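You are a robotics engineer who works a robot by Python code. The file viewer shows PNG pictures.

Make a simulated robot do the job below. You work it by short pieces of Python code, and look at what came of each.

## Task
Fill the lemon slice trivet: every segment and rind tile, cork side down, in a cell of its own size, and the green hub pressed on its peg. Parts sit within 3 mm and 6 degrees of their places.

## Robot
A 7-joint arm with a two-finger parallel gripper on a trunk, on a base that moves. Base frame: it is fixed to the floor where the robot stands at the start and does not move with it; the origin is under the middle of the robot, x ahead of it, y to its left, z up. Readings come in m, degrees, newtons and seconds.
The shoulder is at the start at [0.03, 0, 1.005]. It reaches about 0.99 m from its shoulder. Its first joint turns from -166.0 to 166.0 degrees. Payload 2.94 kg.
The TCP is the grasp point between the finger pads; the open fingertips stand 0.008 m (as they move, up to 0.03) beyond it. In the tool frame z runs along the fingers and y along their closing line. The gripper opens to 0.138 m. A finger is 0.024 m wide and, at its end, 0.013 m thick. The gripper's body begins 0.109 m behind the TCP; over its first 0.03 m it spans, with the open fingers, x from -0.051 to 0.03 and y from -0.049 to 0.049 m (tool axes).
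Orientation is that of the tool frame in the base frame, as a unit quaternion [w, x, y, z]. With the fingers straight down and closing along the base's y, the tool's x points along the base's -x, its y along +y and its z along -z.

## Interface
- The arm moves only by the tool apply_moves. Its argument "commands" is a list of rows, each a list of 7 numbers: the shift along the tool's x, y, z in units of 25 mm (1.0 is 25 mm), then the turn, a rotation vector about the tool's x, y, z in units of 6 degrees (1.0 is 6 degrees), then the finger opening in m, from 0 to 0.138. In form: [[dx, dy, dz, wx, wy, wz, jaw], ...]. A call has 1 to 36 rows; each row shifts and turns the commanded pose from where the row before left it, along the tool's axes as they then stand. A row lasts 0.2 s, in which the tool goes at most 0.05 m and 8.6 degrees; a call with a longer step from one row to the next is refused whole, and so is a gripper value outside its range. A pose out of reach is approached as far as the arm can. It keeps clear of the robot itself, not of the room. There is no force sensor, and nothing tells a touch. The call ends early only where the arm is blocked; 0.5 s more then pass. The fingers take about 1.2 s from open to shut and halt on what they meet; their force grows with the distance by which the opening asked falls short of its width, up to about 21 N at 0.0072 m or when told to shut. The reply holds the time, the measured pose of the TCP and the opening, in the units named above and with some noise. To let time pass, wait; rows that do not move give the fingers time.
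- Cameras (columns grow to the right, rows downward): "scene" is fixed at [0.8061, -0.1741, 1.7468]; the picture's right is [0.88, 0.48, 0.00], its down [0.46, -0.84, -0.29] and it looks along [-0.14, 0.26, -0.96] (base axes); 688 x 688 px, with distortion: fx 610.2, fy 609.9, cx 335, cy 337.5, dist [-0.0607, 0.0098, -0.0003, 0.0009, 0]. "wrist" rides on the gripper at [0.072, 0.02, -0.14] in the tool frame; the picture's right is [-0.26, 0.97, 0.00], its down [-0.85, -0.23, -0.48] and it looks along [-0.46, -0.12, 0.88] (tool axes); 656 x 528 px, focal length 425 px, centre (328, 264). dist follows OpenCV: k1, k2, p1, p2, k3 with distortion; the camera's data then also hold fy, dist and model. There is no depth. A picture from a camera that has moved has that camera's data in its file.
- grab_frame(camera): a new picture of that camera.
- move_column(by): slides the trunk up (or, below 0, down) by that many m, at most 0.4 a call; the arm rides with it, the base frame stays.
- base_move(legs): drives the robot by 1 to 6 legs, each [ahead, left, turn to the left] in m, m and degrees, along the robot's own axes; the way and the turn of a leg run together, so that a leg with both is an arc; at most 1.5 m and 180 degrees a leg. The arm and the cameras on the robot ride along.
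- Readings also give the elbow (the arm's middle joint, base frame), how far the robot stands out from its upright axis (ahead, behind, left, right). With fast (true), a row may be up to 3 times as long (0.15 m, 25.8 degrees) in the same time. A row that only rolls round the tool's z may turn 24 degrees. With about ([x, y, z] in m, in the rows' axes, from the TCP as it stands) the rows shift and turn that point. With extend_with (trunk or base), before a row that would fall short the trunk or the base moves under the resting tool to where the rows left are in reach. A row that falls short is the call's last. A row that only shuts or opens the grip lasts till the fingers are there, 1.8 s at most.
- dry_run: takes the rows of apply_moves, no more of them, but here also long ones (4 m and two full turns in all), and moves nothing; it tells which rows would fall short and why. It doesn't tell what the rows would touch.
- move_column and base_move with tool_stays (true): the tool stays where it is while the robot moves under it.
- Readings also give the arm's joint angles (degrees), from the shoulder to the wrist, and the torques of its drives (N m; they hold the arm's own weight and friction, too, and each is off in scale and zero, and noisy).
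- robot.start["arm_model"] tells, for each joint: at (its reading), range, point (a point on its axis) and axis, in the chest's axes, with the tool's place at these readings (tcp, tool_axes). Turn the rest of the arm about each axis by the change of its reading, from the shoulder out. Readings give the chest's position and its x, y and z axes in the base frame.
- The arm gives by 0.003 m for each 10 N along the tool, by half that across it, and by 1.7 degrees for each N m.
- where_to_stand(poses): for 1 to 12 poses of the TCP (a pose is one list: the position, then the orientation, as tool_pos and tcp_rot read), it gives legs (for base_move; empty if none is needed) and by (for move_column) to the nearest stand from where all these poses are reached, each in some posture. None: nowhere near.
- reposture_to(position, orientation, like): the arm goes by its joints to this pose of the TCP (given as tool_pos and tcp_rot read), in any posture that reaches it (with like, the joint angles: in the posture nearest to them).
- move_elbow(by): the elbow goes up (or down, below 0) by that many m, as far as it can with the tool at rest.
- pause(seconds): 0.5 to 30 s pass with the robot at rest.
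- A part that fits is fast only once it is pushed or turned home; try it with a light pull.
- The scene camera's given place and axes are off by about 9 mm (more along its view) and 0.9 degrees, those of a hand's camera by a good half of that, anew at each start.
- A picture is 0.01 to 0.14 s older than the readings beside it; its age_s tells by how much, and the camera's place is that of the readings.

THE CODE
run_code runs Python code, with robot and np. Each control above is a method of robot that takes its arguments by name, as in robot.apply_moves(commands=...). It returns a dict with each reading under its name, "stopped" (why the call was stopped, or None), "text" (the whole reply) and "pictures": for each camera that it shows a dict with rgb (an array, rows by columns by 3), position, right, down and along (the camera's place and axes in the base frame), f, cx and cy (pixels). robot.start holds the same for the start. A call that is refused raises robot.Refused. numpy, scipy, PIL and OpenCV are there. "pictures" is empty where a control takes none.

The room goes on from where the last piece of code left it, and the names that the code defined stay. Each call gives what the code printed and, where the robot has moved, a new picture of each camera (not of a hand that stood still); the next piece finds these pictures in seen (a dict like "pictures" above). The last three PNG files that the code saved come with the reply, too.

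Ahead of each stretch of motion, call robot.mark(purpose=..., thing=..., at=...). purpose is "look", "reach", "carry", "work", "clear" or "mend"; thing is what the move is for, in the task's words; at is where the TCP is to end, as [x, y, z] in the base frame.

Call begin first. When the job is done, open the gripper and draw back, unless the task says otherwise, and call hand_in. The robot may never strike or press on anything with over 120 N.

Request:
begin()

```text
The code runs in /workdir/runs/start0.
t: 0.0
tool_pos: [0.3673, 0.2291, 0.9537]
tcp_rot: [0.0, 0.0, 1.0, 0.0]
opening: 0.1378
joint angles: [-24.1, 7.6, 11.1, 110.0, -1.6, 62.6, 35.8]
joint torques: [-2.01, -10.73, 1.05, -6.72, 0.06, 0.26, 0.18]
elbow: [0.1004, 0.0368, 1.3586]
trunk travel left (down, up): [-0.225, 0.229]
robot x, y, heading: [-0.0013, -0.0009, -0.2]
stands out: [0.417, 0.283, 0.322, 0.283]
chest position: [-0.001, 0.0002, 1.0042]
chest axes: [[1.0, 0.0, 0.0], [0.0, 1.0, 0.0], [0.0, 0.0, 1.0]]
at 0 s; pictures: scene, wrist
```

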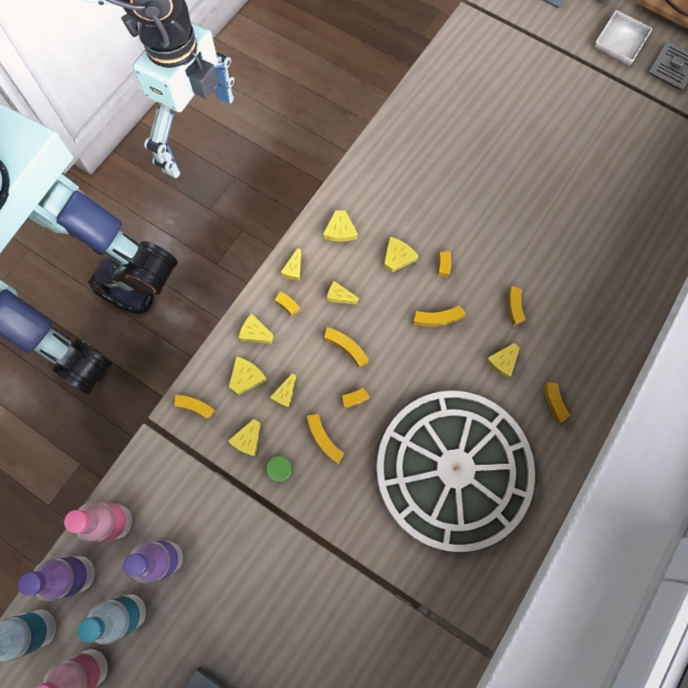

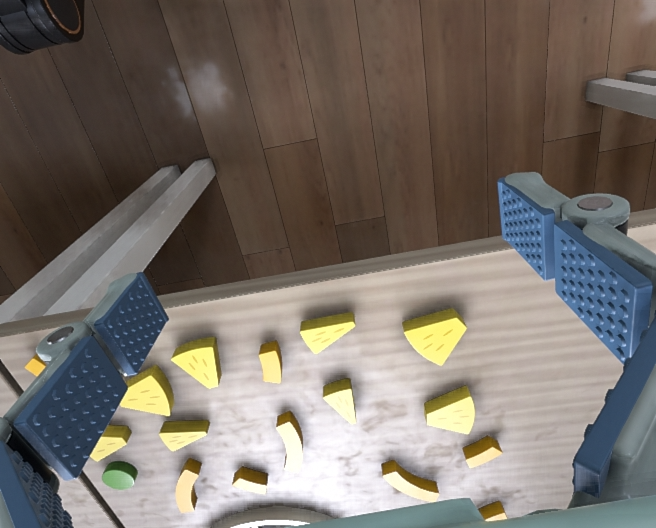

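```python
import numpy as np, cv2, os
from PIL import Image
s=robot.start
for k,v in s.items():
    if k!='pictures': print(k, v)
for c,p in s['pictures'].items():
    print(c,{k:v for k,v in p.items() if k!='rgb'})
im=s['pictures']['scene']['rgb']
Image.fromarray(im[190:570,160:590]).resize((1290,1140),Image.BICUBIC).save('a.png')
Image.fromarray(im[380:560,366:546]).resize((1080,1080),Image.BICUBIC).save('b.png')
Image.fromarray(s['pictures']['wrist']['rgb']).resize((1312,1056),Image.BICUBIC).save('c.png')
print(os.listdir('.'))
```

```text
stopped None
text t: 0.0
tool_pos: [0.3673, 0.2291, 0.9537]
tcp_rot: [0.0, 0.0, 1.0, 0.0]
opening: 0.1378
joint angles: [-24.1, 7.6, 11.1, 110.0, -1.6, 62.6, 35.8]
joint torques: [-2.01, -10.73, 1.05, -6.72, 0.06, 0.26, 0.18]
elbow: [0.1004, 0.0368, 1.3586]
trunk travel left (down, up): [-0.225, 0.229]
robot x, y, heading: [-0.0013, -0.0009, -0.2]
stands out: [0.417, 0.283, 0.322, 0.283]
chest position: [-0.001, 0.0002, 1.0042]
chest axes: [[1.0, 0.0, 0.0], [0.0, 1.0, 0.0], [0.0, 0.0, 1.0]]
t 0.0
tool_pos [0.3673, 0.2291, 0.9537]
tcp_rot [0.0, 0.0, 1.0, 0.0]
opening 0.1378
joint angles [-24.1, 7.6, 11.1, 110.0, -1.6, 62.6, 35.8]
joint torques [-2.01, -10.73, 1.05, -6.72, 0.06, 0.26, 0.18]
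elbow [0.1004, 0.0368, 1.3586]
trunk travel left (down, up) [-0.225, 0.229]
robot x, y, heading [-0.0013, -0.0009, -0.2]
stands out [0.417, 0.283, 0.322, 0.283]
chest position [-0.001, 0.0002, 1.0042]
chest axes [[1.0, 0.0, 0.0], [0.0, 1.0, 0.0], [0.0, 0.0, 1.0]]
arm_model {'at': [-24.15, 7.56, 11.05, 109.99, -1.61, 62.58, 35.84], 'range': [[-164.0, 164.0], [-84.0, 118.0], [-147.0, 147.0], [2.0, 147.0], [-164.0, 164.0], [-115.0, 115.0], [-172.0, 172.0]], 'point': [[0.03, 0.0, -0.14], [0.03, 0.0, 0.0], [0.043, 0.0058, 0.1071], [0.1009, 0.039, 0.3524], [0.1948, 0.1057, 0.3312], [0.3661, 0.2294, 0.2217], [0.3661, 0.2294, 0.1517]], 'axis': [[0.0, 0.0, -1.0], [-0.4091, 0.9125, 0.0], [0.1201, 0.0539, 0.9913], [-0.5749, 0.8178, 0.0252], [0.7195, 0.52, -0.4603], [-0.5857, 0.8106, 0.0003], [0.0, 0.0003, -1.0]], 'slides': [False, False, False, False, False, False, False], 'tcp': [0.3661, 0.2295, -0.0503], 'tool_axes': [[-1.0, -0.0001, 0.0], [-0.0001, 1.0, 0.0003], [0.0, 0.0003, -1.0]]}
scene {'position': array([ 0.8061, -0.1741,  1.7468]), 'right': array([0.8768, 0.4809, 0.    ]), 'down': array([ 0.4596, -0.8379, -0.2945]), 'along': array([-0.1416,  0.2582, -0.9556]), 'f': 610.2, 'cx': 335.0, 'cy': 337.5, 'fy': 609.9, 'dist': array([-0.0607,  0.0098, -0.0003,  0.0009,  0.    ]), 'model': 'radial', 'age_s': 0.116}
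wrist {'position': array([0.2942, 0.2487, 1.0959]), 'right': array([2.620e-01, 9.651e-01, 6.000e-04]), 'down': array([ 0.849 , -0.2308,  0.4752]), 'along': array([ 0.4588, -0.1239, -0.8799]), 'f': 424.9, 'cx': 328.0, 'cy': 264.0, 'age_s': 0.125}
['now.json', '.link', '.new', 'a.png', '.mark', 'c.png', '.shown', 'printed.txt', 'pics', 'b.png']
at 0 s; pictures: a.png, b.png, c.png
```

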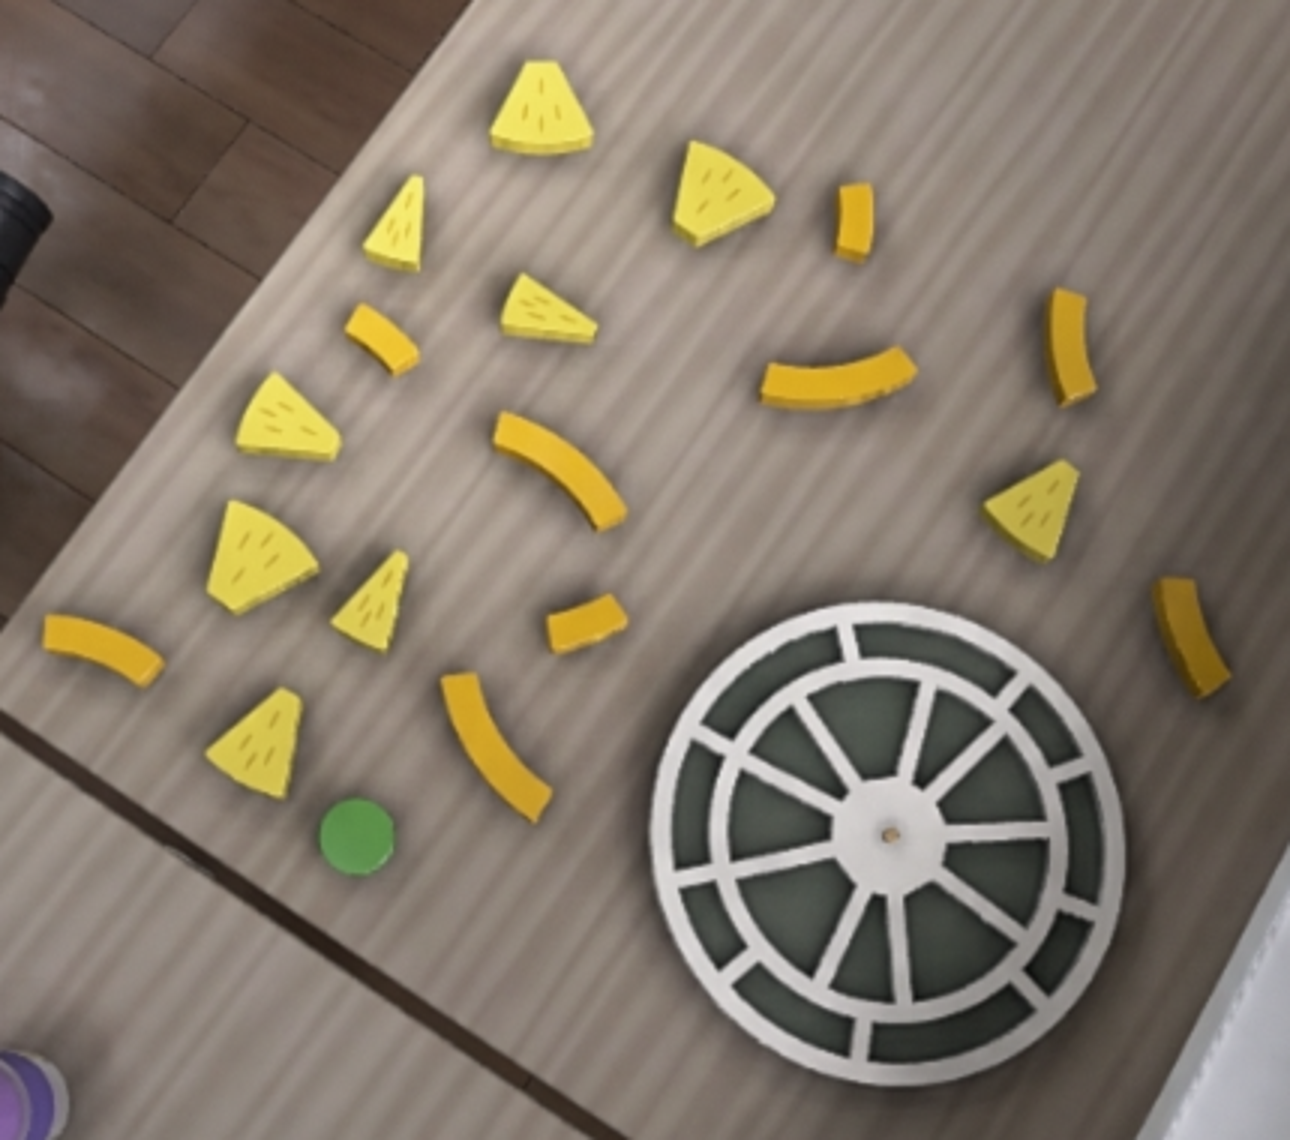

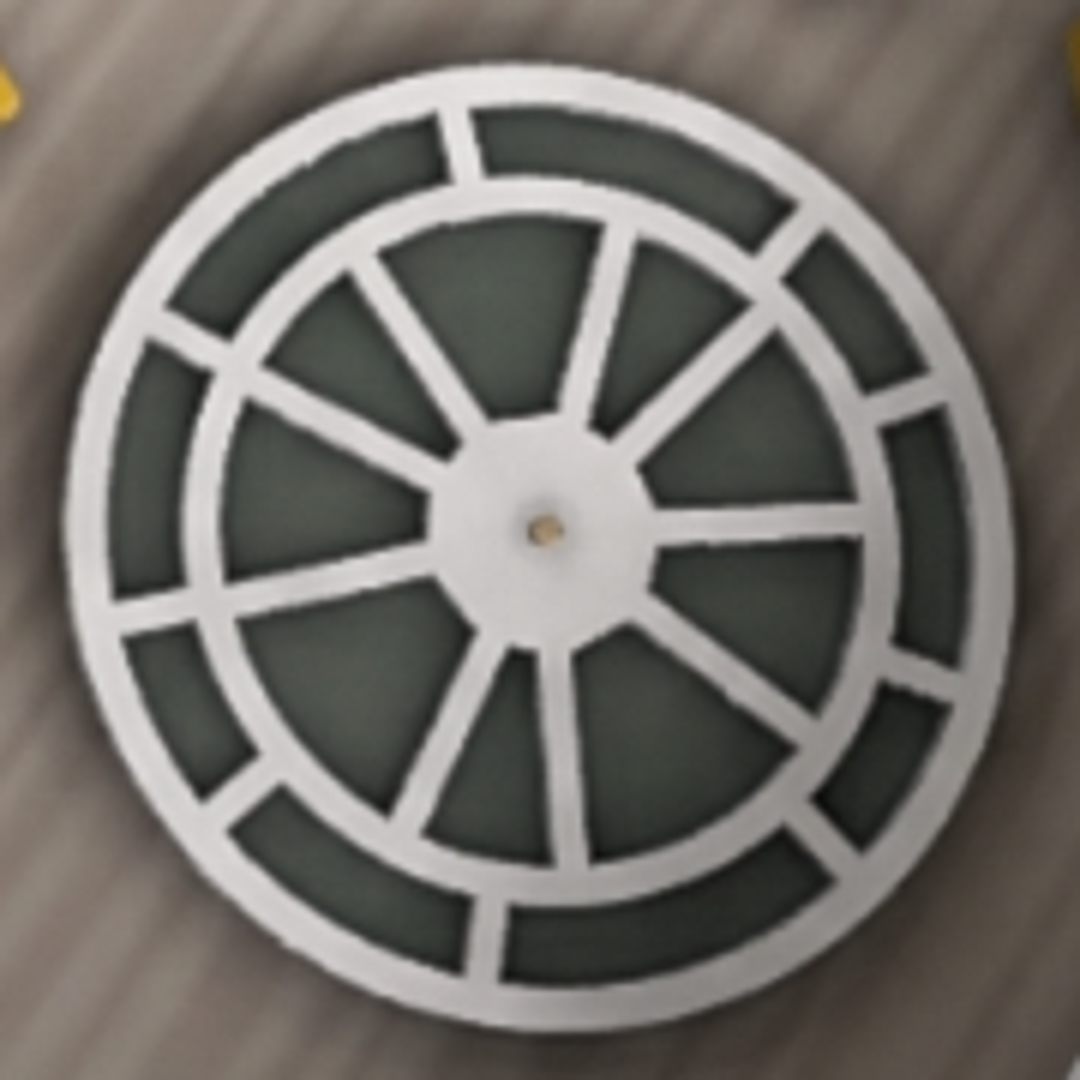

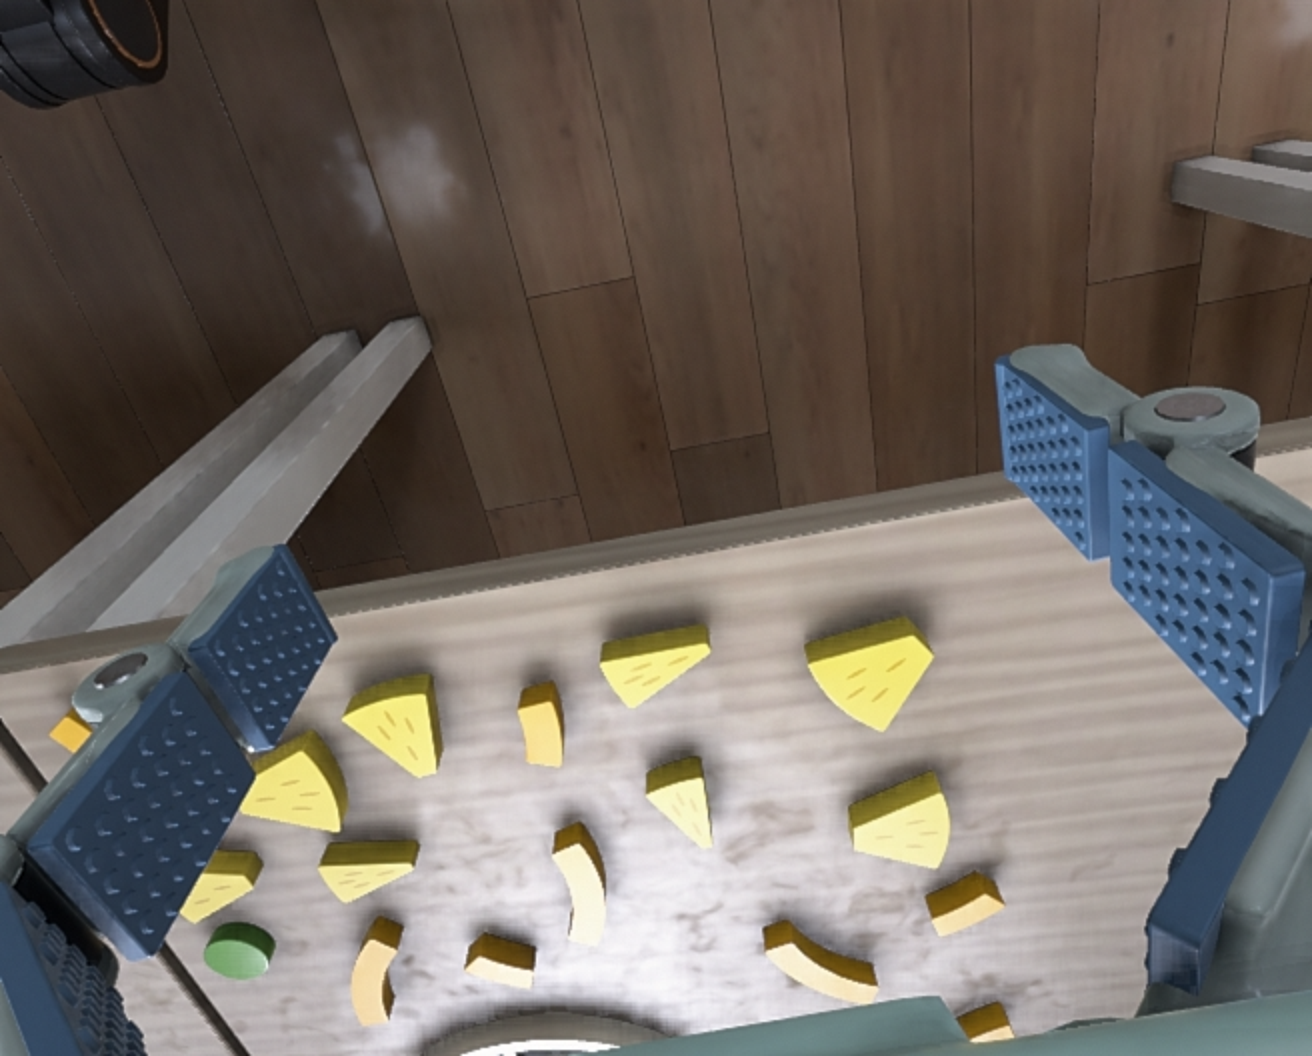

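```python
from scipy.spatial.transform import Rotation as Rot
from scipy.optimize import least_squares
def grab(cam,n=1):
    ims=[]
    for i in range(n):
        r=robot.grab_frame(camera=cam); p=r['pictures'][cam]; ims.append(p['rgb'].astype(np.float32))
    p=dict(p); p['img']=np.mean(ims,0); p['r']={k:v for k,v in r.items() if k not in('pictures',)}
    return p
S0=grab('scene',8); W0=grab('wrist',8)
print(W0['r'])
def Rc(p): return np.stack([p['right'],p['down'],p['along']],1)
def Kof(p): return np.array([[p['f'],0,p['cx']],[0,p.get('fy',p['f']),p['cy']],[0,0,1.]])
def rays(p,uv):
    uv=np.asarray(uv,float).reshape(-1,1,2)
    n=cv2.undistortPoints(uv,Kof(p),np.asarray(p.get('dist',np.zeros(5)),float)).reshape(-1,2)
    d=np.c_[n,np.ones(len(n))]@Rc(p).T
    return d
def back(p,uv,z):
    d=rays(p,uv); t=(z-p['position'][2])/d[:,2]
    return p['position']+d*t[:,None]
def proj(p,X):
    X=np.asarray(X,float).reshape(-1,3); c=(X-p['position'])@Rc(p)
    x=c[:,0]/c[:,2]; y=c[:,1]/c[:,2]
    if 'dist' in p:
        k1,k2,p1,p2,k3=p['dist']; r2=x*x+y*y; g=1+k1*r2+k2*r2**2+k3*r2**3
        x,y=x*g+2*p1*x*y+p2*(r2+2*x*x), y*g+p1*(r2+2*y*y)+2*p2*x*y
    return np.c_[p['f']*x+p['cx'],p.get('fy',p['f'])*y+p['cy']]
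def tri(obs):
    A=np.zeros((3,3));b=np.zeros(3);L=[]
    for p,uv in obs:
        d=rays(p,uv)[0];d/=np.linalg.norm(d);M=np.eye(3)-np.outer(d,d);A+=M;b+=M@p['position'];L.append((M,p['position']))
    X=np.linalg.solve(A,b)
    return X,[np.linalg.norm(M@(X-o)) for M,o in L]
def sc(x,y): return (160+(x+.5)/3-.5,190+(y+.5)/3-.5)
def wc(x,y): return ((x+.5)/2-.5,(y+.5)/2-.5)
prs=[(sc(357,835),wc(238,957)),(sc(593,134),wc(882,731)),(sc(490,134),wc(806,660)),(sc(692,141),wc(938,868)),(sc(774,199),wc(949,800)),(sc(273,372),wc(430,688)),(sc(597,325),wc(711,848)),(sc(332,620),wc(322,870))]
for a,b in prs: print(tri([(S0,a),(W0,b)]))
def save(img,name,box=None,k=1):
    im=np.clip(img,0,255).astype(np.uint8)
    if box: im=im[box[1]:box[3],box[0]:box[2]]
    Image.fromarray(im).resize((int(im.shape[1]*k),int(im.shape[0]*k)),Image.BICUBIC).save(name)
save(S0['img'],'a.png',(160,190,590,570),3)
save(W0['img'],'b.png',(0,280,540,528),3)
```

```text
{'stopped': None, 'text': 'taken', 'taken': ''}
(array([ 0.69049186, -0.1357768 ,  0.75716479]), [np.float64(0.007511972576706697), np.float64(0.007511972576706732)])
(array([0.60432713, 0.27942399, 0.76901861]), [np.float64(0.0023665303519695676), np.float64(0.002366530351969546)])
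(array([0.55107195, 0.25052296, 0.76848734]), [np.float64(0.0025847082404837586), np.float64(0.0025847082404837365)])
(array([0.66341362, 0.28809634, 0.8055312 ]), [np.float64(0.004416806919254412), np.float64(0.004416806919254548)])
(array([0.71251709, 0.31522971, 0.72323511]), [np.float64(0.0024445877138540794), np.float64(0.002444587713854213)])
(array([0.51869598, 0.06524942, 0.7652753 ]), [np.float64(0.007646268251783593), np.float64(0.0076462682517835605)])
(array([0.66381473, 0.175862  , 0.76752634]), [np.float64(0.003811562495181074), np.float64(0.003811562495181114)])
(array([ 0.62180192, -0.04229487,  0.76705382]), [np.float64(0.008020647135752868), np.float64(0.008020647135752932)])
at 0 s; pictures: a.png, b.png
```

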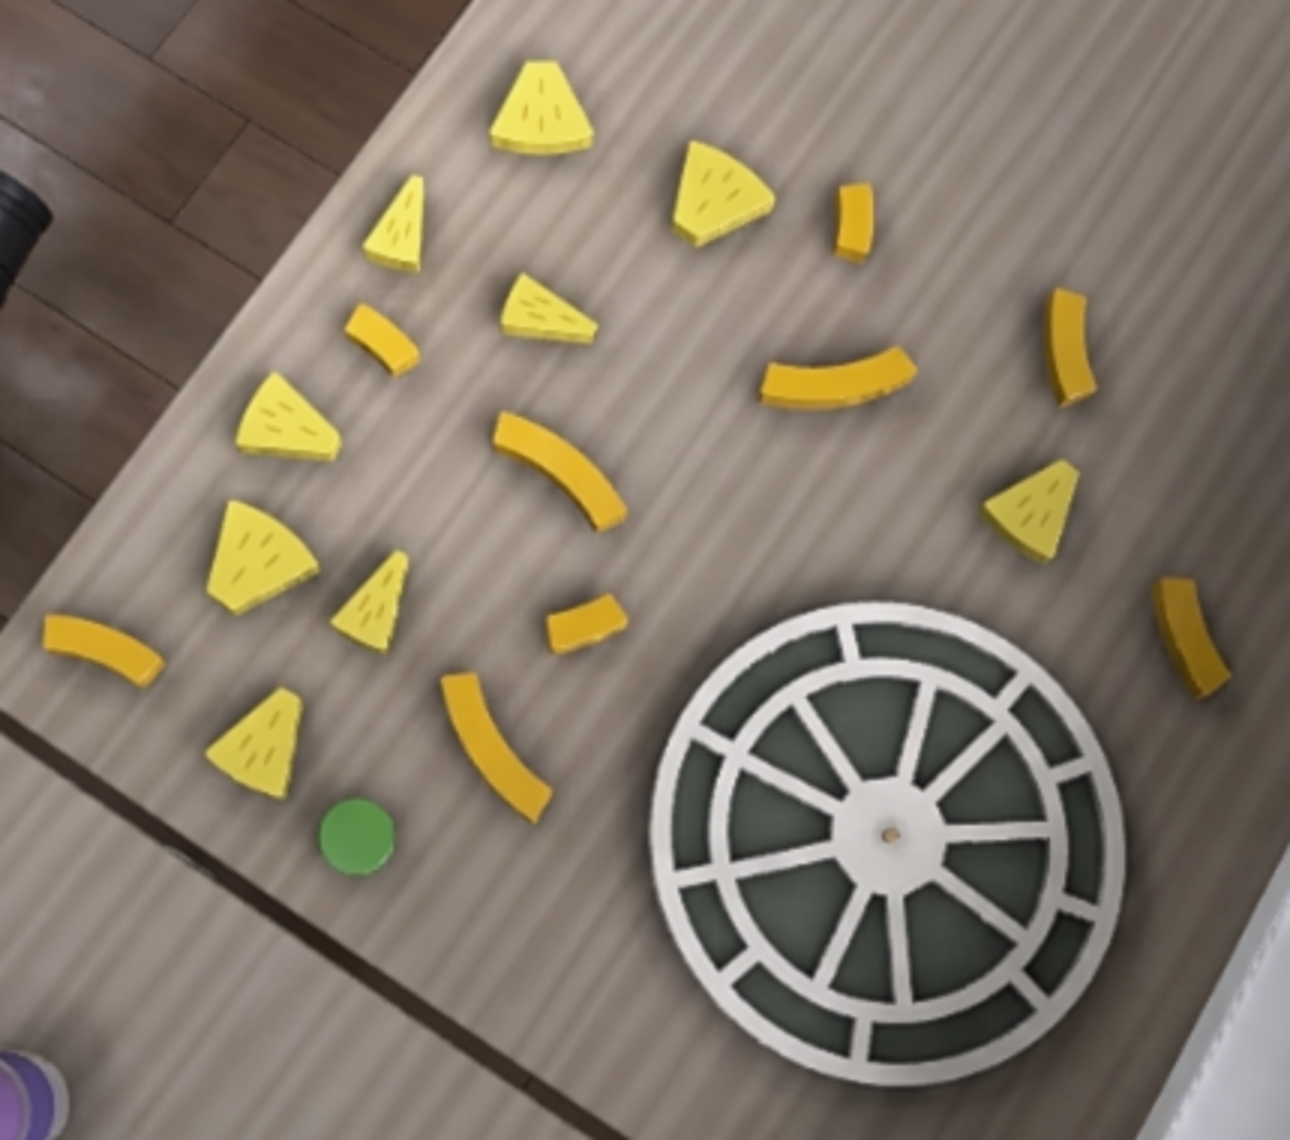

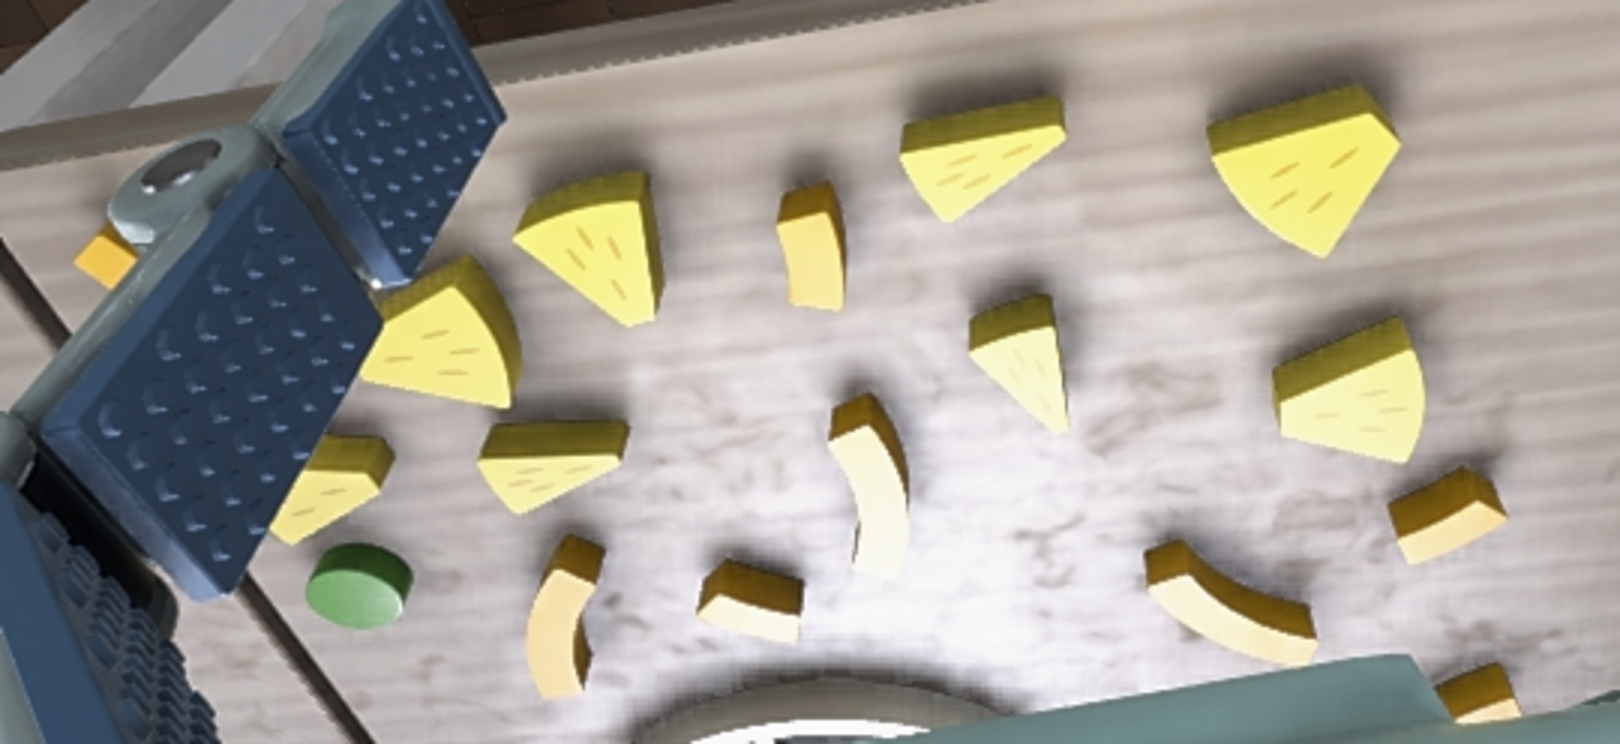

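```python
def rect(p,z,x0,x1,y0,y1,res=0.0005,img=None):
    # top view: columns = +x, rows = -y
    xs=np.arange(x0,x1,res); ys=np.arange(y1,y0,-res)
    X,Y=np.meshgrid(xs,ys)
    uv=proj(p,np.c_[X.ravel(),Y.ravel(),np.full(X.size,z)]).astype(np.float32).reshape(X.shape+(2,))
    im=p['img'] if img is None else img
    return cv2.remap(im,uv[...,0],uv[...,1],cv2.INTER_CUBIC)
def gridimg(im,x0,x1,y0,y1,res,step=0.05):
    im=np.clip(im,0,255).astype(np.uint8).copy()
    for x in np.arange(np.ceil(x0/step)*step,x1,step):
        c=int(round((x-x0)/res)); cv2.line(im,(c,0),(c,12),(255,0,0),1); cv2.putText(im,'%.2f'%x,(c-15,25),0,0.45,(255,0,0),1)
    for y in np.arange(np.ceil(y0/step)*step,y1,step):
        r=int(round((y1-y)/res)); cv2.line(im,(0,r),(12,r),(255,0,0),1); cv2.putText(im,'%.2f'%y,(14,r+4),0,0.45,(255,0,0),1)
    return im
B=(0.42,1.15,-0.25,0.42)
save(gridimg(rect(S0,0.767,*B,0.0006),*B,0.0006),'a.png')
save(gridimg(rect(W0,0.767,*B,0.0006),*B,0.0006),'b.png')
print(back(S0,[(456.5,468)],0.767))
```

```text
[[ 0.93362719 -0.00659426  0.767     ]]
at 0 s; pictures: a.png, b.png
```

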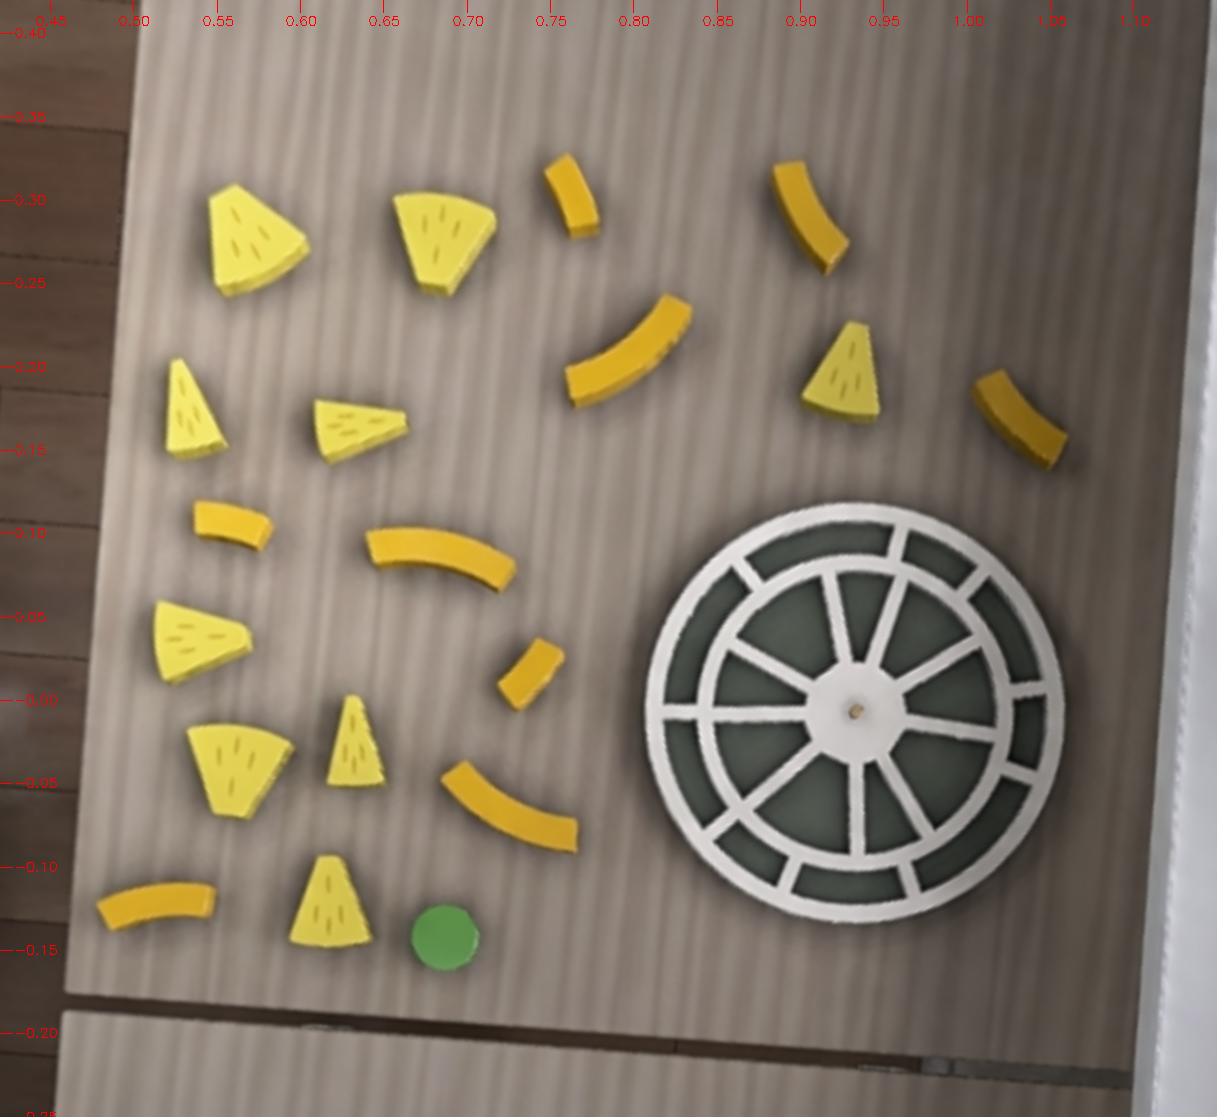

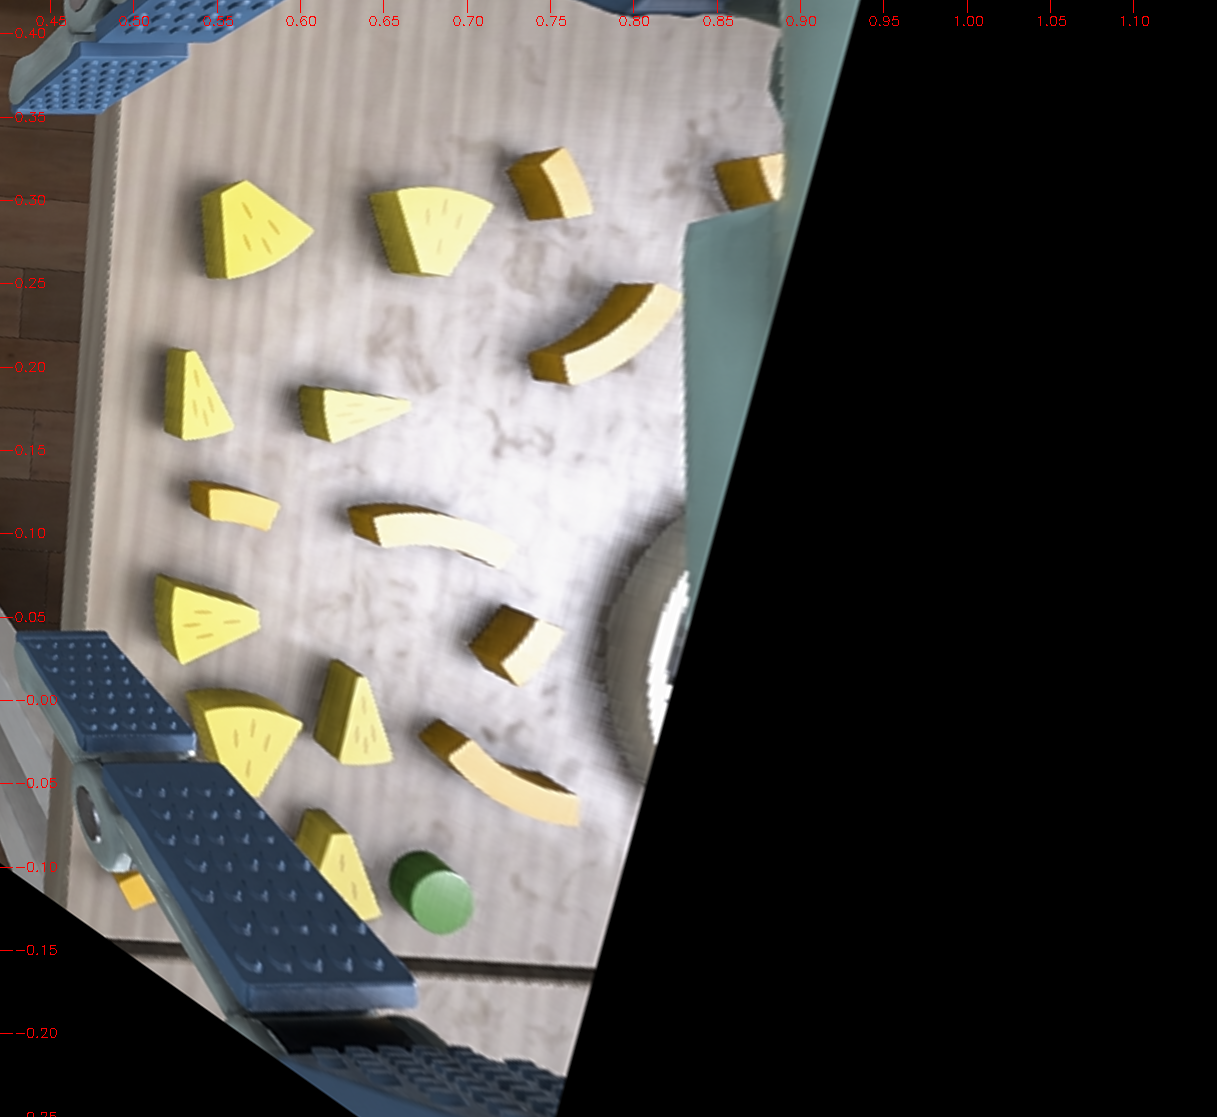

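```python
save(S0['img'],'a.png',(0,0,344,460),3)
save(np.clip(W0['img']*1.6,0,255),'b.png',None,2)
q=[0,0,1,0]
for P in ([[1.04,0,0.77]+q],[[1.04,0,0.77]+q,[0.52,-0.12,0.77]+q,[0.57,0.28,0.77]+q,[1.03,0.17,0.77]+q],[[0.93,0,0.77]+q]):
    try: print(robot.where_to_stand(poses=P))
    except Exception as e: print(e)
# table legs
print(back(W0,[(205,160),(170,167),(588,82),(587,100),(627,73)],0.0))
print(back(S0,[(147,421),(462,2),(490,657)],0.75))
print(back(S0,[(150,265),(85,367),(120,290)],0.08))
```

```text
{'stopped': None, 'text': 'legs: [[0.525, 0.225, 0.0]]\nby: -0.2', 'legs': [[0.525, 0.225, 0.0]], 'by': -0.2, 'pictures': {}}
{'stopped': None, 'text': 'legs: [[0.6, 0.45, 0.0], [0.0, 0.0, 30.0]]\nby: -0.2', 'legs': [[0.6, 0.45, 0.0], [0.0, 0.0, 30.0]], 'by': -0.2, 'pictures': {}}
{'stopped': None, 'text': 'legs: [[0.45, 0.225, 0.0]]\nby: -0.2', 'legs': [[0.45, 0.225, 0.0]], 'by': -0.2, 'pictures': {}}
[[ 4.86845525e-01 -1.32721087e-01  0.00000000e+00]
 [ 4.79942445e-01 -2.28062864e-01  0.00000000e+00]
 [ 5.52686997e-01  8.20907770e-01 -2.22044605e-16]
 [ 5.94027383e-01  8.19321649e-01  0.00000000e+00]
 [ 5.56400365e-01  9.09379624e-01  0.00000000e+00]]
[[ 0.45543987 -0.18085347  0.75      ]
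 [ 0.53670701  0.87311381  0.75      ]
 [ 1.10264743 -0.23259097  0.75      ]]
[[-0.03486478  0.20913099  0.08      ]
 [-0.02294672 -0.14339066  0.08      ]
 [-0.06862548  0.09944726  0.08      ]]
at 0 s; pictures: scene, wrist, a.png, b.png
```

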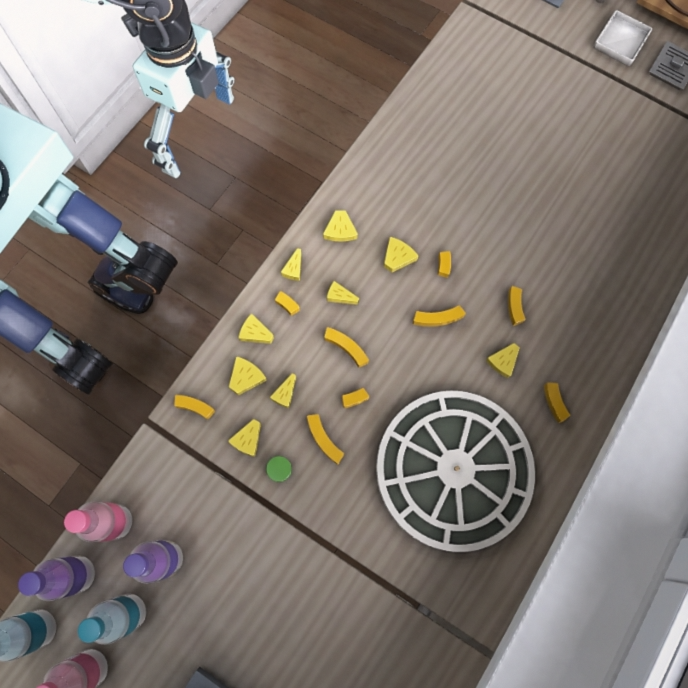

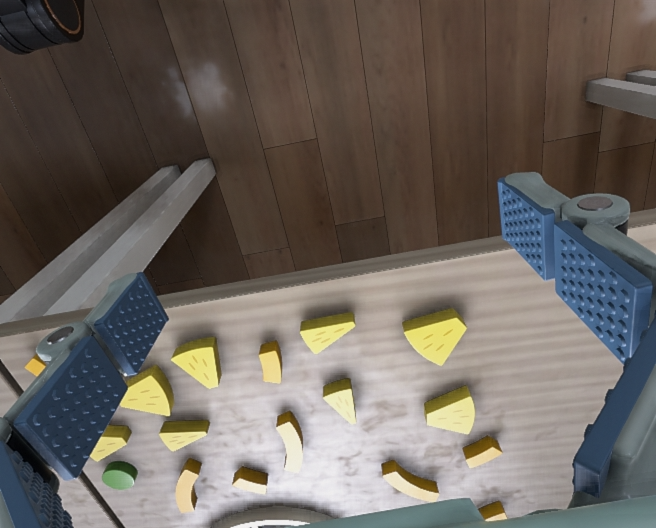

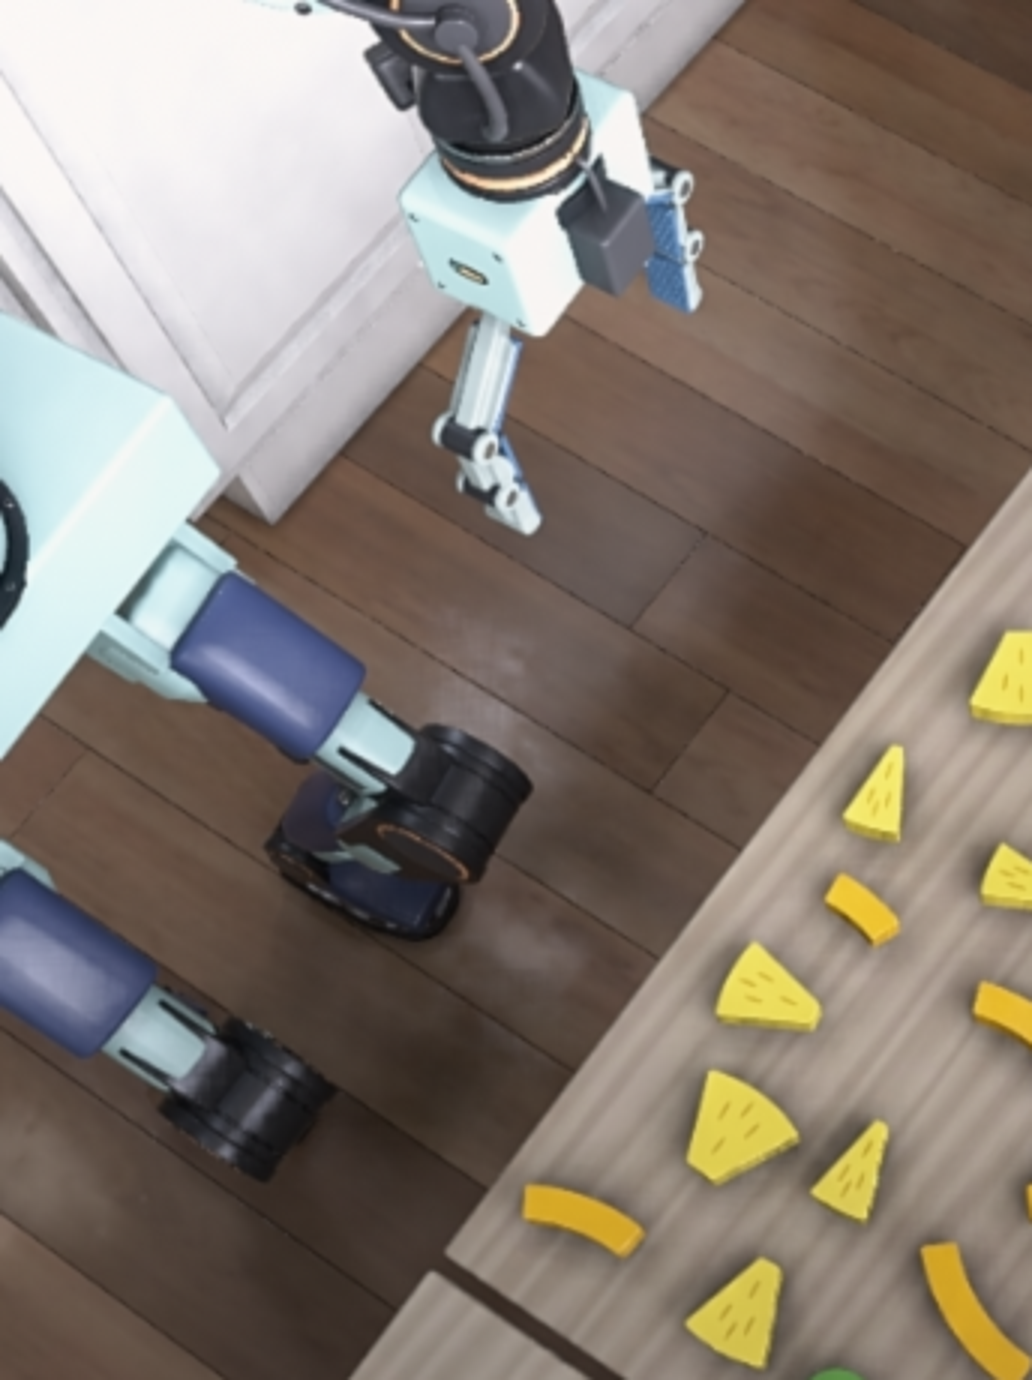

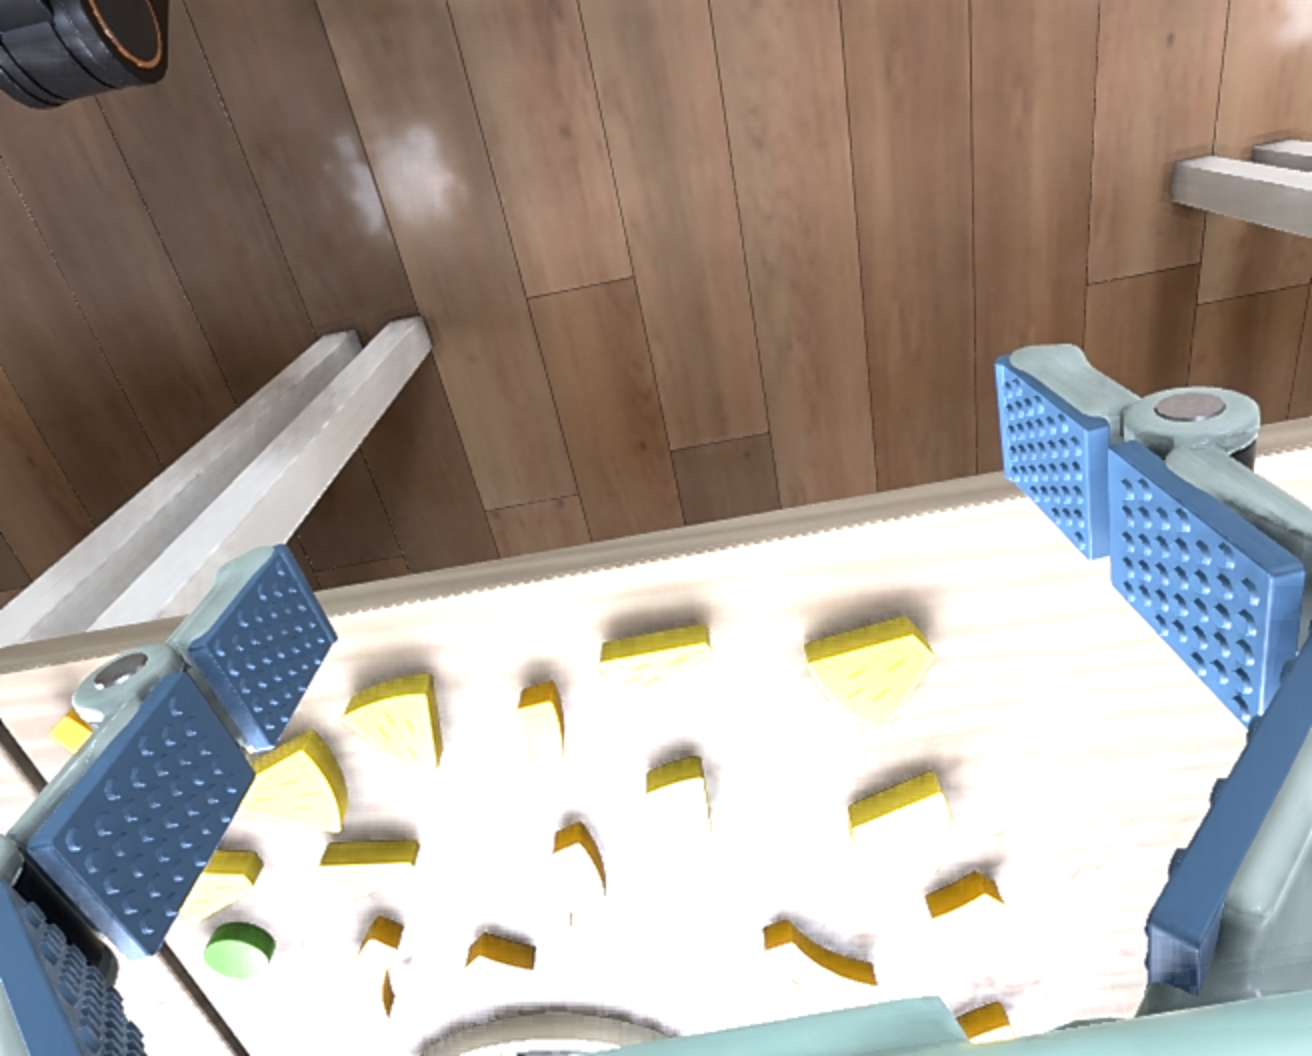

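```python
for x in (0.6,0.7,0.74,0.78,0.85,0.93):
    row=[-(x-0.3673)/0.025,(0-0.2291)/0.025,(0.9537-0.78)/0.025,0,0,0,0.08]
    print(x,robot.dry_run(commands=[row])['text'])
for x in (0.6,0.7,0.75,0.8,0.85,0.9,0.95,1.0):
    print(x,robot.where_to_stand(poses=[[x,0,0.78,0,0,1,0]])['text'].replace('\n',' '))
for z in (0.8,0.83,0.865): print(z,back(S0,[(55,131),(0,105),(72,157),(0,251),(8,180)],z).round(3))
for z in (0.6,0.65,0.7,0.75): print(z,back(S0,[(72,157),(0,251)],z).round(3))
print(tri([(S0,(160,270)),(W0,(40,30))]))
```

```text
0.6 every row is in reach
0.7 every row is in reach
0.74 every row is in reach
0.78 would fall short: row 1 (row 1: the arm is stretched; short by 0.046 m and 0.0 degrees; no clear posture reaches the last pose from here; it does with the base 0.1 m ahead and 0.0 to the left; it does with the tool turned by [21.0, -21.0, 0.0] degrees about the base axes; with extend_with the robot looks for a place from which the rows are in reach)
0.85 would fall short: row 1 (row 1: the arm is stretched; short by 0.131 m and 0.0 degrees; no clear posture reaches the last pose from here; it does with the base 0.2 m ahead and 0.0 to the left; with extend_with the robot looks for a place from which the rows are in reach)
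0.93 would fall short: row 1 (row 1: the arm is stretched; short by 0.224 m and 0.0 degrees; no clear posture reaches the last pose from here; it does with the base 0.3 m ahead and 0.0 to the left; with extend_with the robot looks for a place from which the rows are in reach)
0.6 legs: [] by: 0.0
0.7 legs: [[0.15, 0.0, 0.0]] by: 0.0
0.75 legs: [[0.15, 0.0, 0.0]] by: 0.0
0.8 legs: [[0.225, 0.075, 0.0]] by: 0.0
0.85 legs: [[0.3, 0.15, 0.0]] by: 0.0
0.9 legs: [[0.3, 0.15, 0.0]] by: 0.0
0.95 legs: [[0.45, 0.225, 0.0]] by: -0.2
1.0 legs: [[0.525, 0.225, 0.0]] by: -0.2
0.8 [[ 0.017  0.183  0.8  ]
 [-0.114  0.181  0.8  ]
 [ 0.08   0.153  0.8  ]
 [ 0.081 -0.06   0.8  ]
 [ 0.004  0.059  0.8  ]]
0.83 [[ 0.042  0.172  0.83 ]
 [-0.085  0.169  0.83 ]
 [ 0.103  0.143  0.83 ]
 [ 0.104 -0.064  0.83 ]
 [ 0.03   0.051  0.83 ]]
0.865 [[ 0.072  0.159  0.865]
 [-0.051  0.156  0.865]
 [ 0.13   0.13   0.865]
 [ 0.13  -0.068  0.865]
 [ 0.059  0.043  0.865]]
0.6 [[-0.073  0.222  0.6  ]
 [-0.073 -0.036  0.6  ]]
0.65 [[-0.035  0.205  0.65 ]
 [-0.034 -0.042  0.65 ]]
0.7 [[ 0.004  0.187  0.7  ]
 [ 0.004 -0.048  0.7  ]]
0.75 [[ 0.042  0.17   0.75 ]
 [ 0.042 -0.054  0.75 ]]
(array([0.26799832, 0.05305695, 0.71590276]), [np.float64(0.03856099458569406), np.float64(0.038560994585694085)])
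at 0 s; pictures: scene, wrist
```

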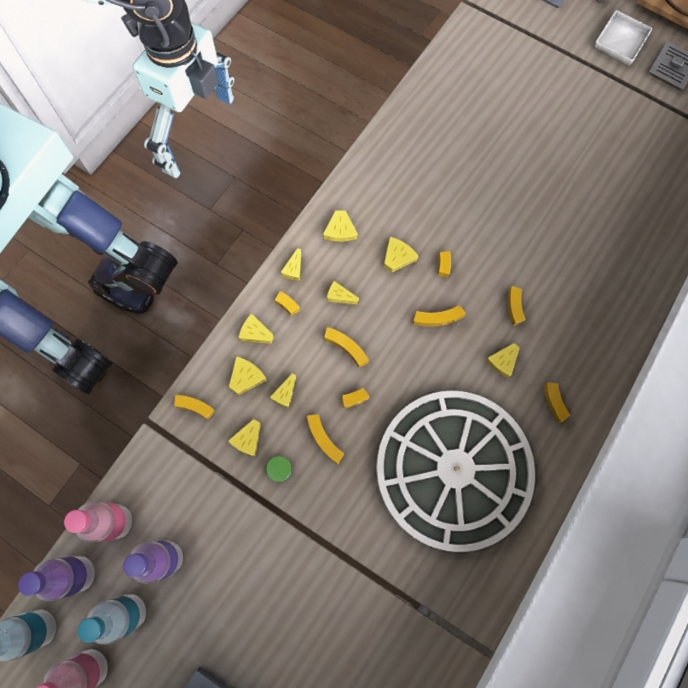

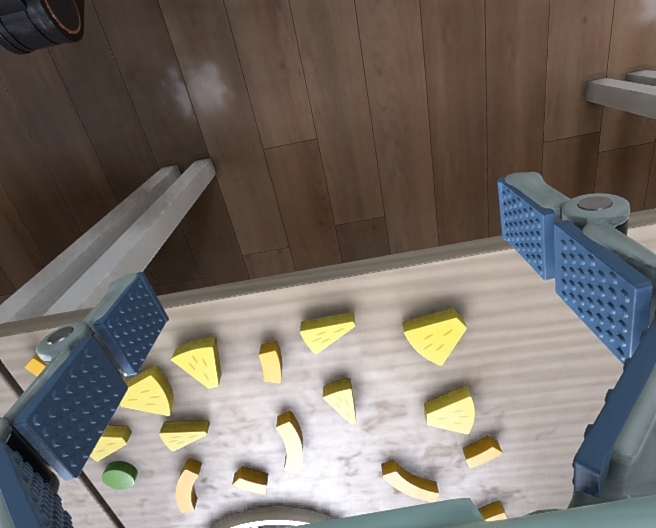

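```python
im=W0['img']
a=cv2.resize(im[165:295,485:575],None,fx=8,fy=8,interpolation=cv2.INTER_CUBIC)
b=cv2.resize(im[260:390,85:175],None,fx=8,fy=8,interpolation=cv2.INTER_CUBIC)
save(np.hstack([b,a])*1.5,'a.png')
save(S0['img'],'b.png',(440,260,688,688),2.5)
def q2R(q): return Rot.from_quat([q[1],q[2],q[3],q[0]]).as_matrix()
Rt=q2R(s['tcp_rot']); pt=np.array(s['tool_pos'])
print(Rt.T@(W0['position']-pt), Rt.T@Rc(W0))
# wall plane
n=np.array([np.cos(np.radians(-4.4)),np.sin(np.radians(-4.4)),0]); p0=np.array([1.1026,-0.2326,0.75])
for uv in [(688,560),(610,688),(688,600),(650,688),(688,440),(688,290)]:
    d=rays(S0,uv)[0]; t=(p0-S0['position'])@n/(d@n); print(uv,(S0['position']+t*d).round(3))
```

```text
[ 0.0731  0.0196 -0.1422] [[-2.620e-01 -8.490e-01 -4.588e-01]
 [ 9.651e-01 -2.308e-01 -1.239e-01]
 [-6.000e-04 -4.752e-01  8.799e-01]]
(688, 560) [ 1.117 -0.045  1.146]
(610, 688) [ 1.106 -0.183  1.116]
(688, 600) [ 1.114 -0.083  1.175]
(650, 688) [ 1.108 -0.166  1.178]
(688, 440) [1.129 0.108 1.033]
(688, 290) [1.155 0.453 0.786]
at 0 s; pictures: a.png, b.png
```

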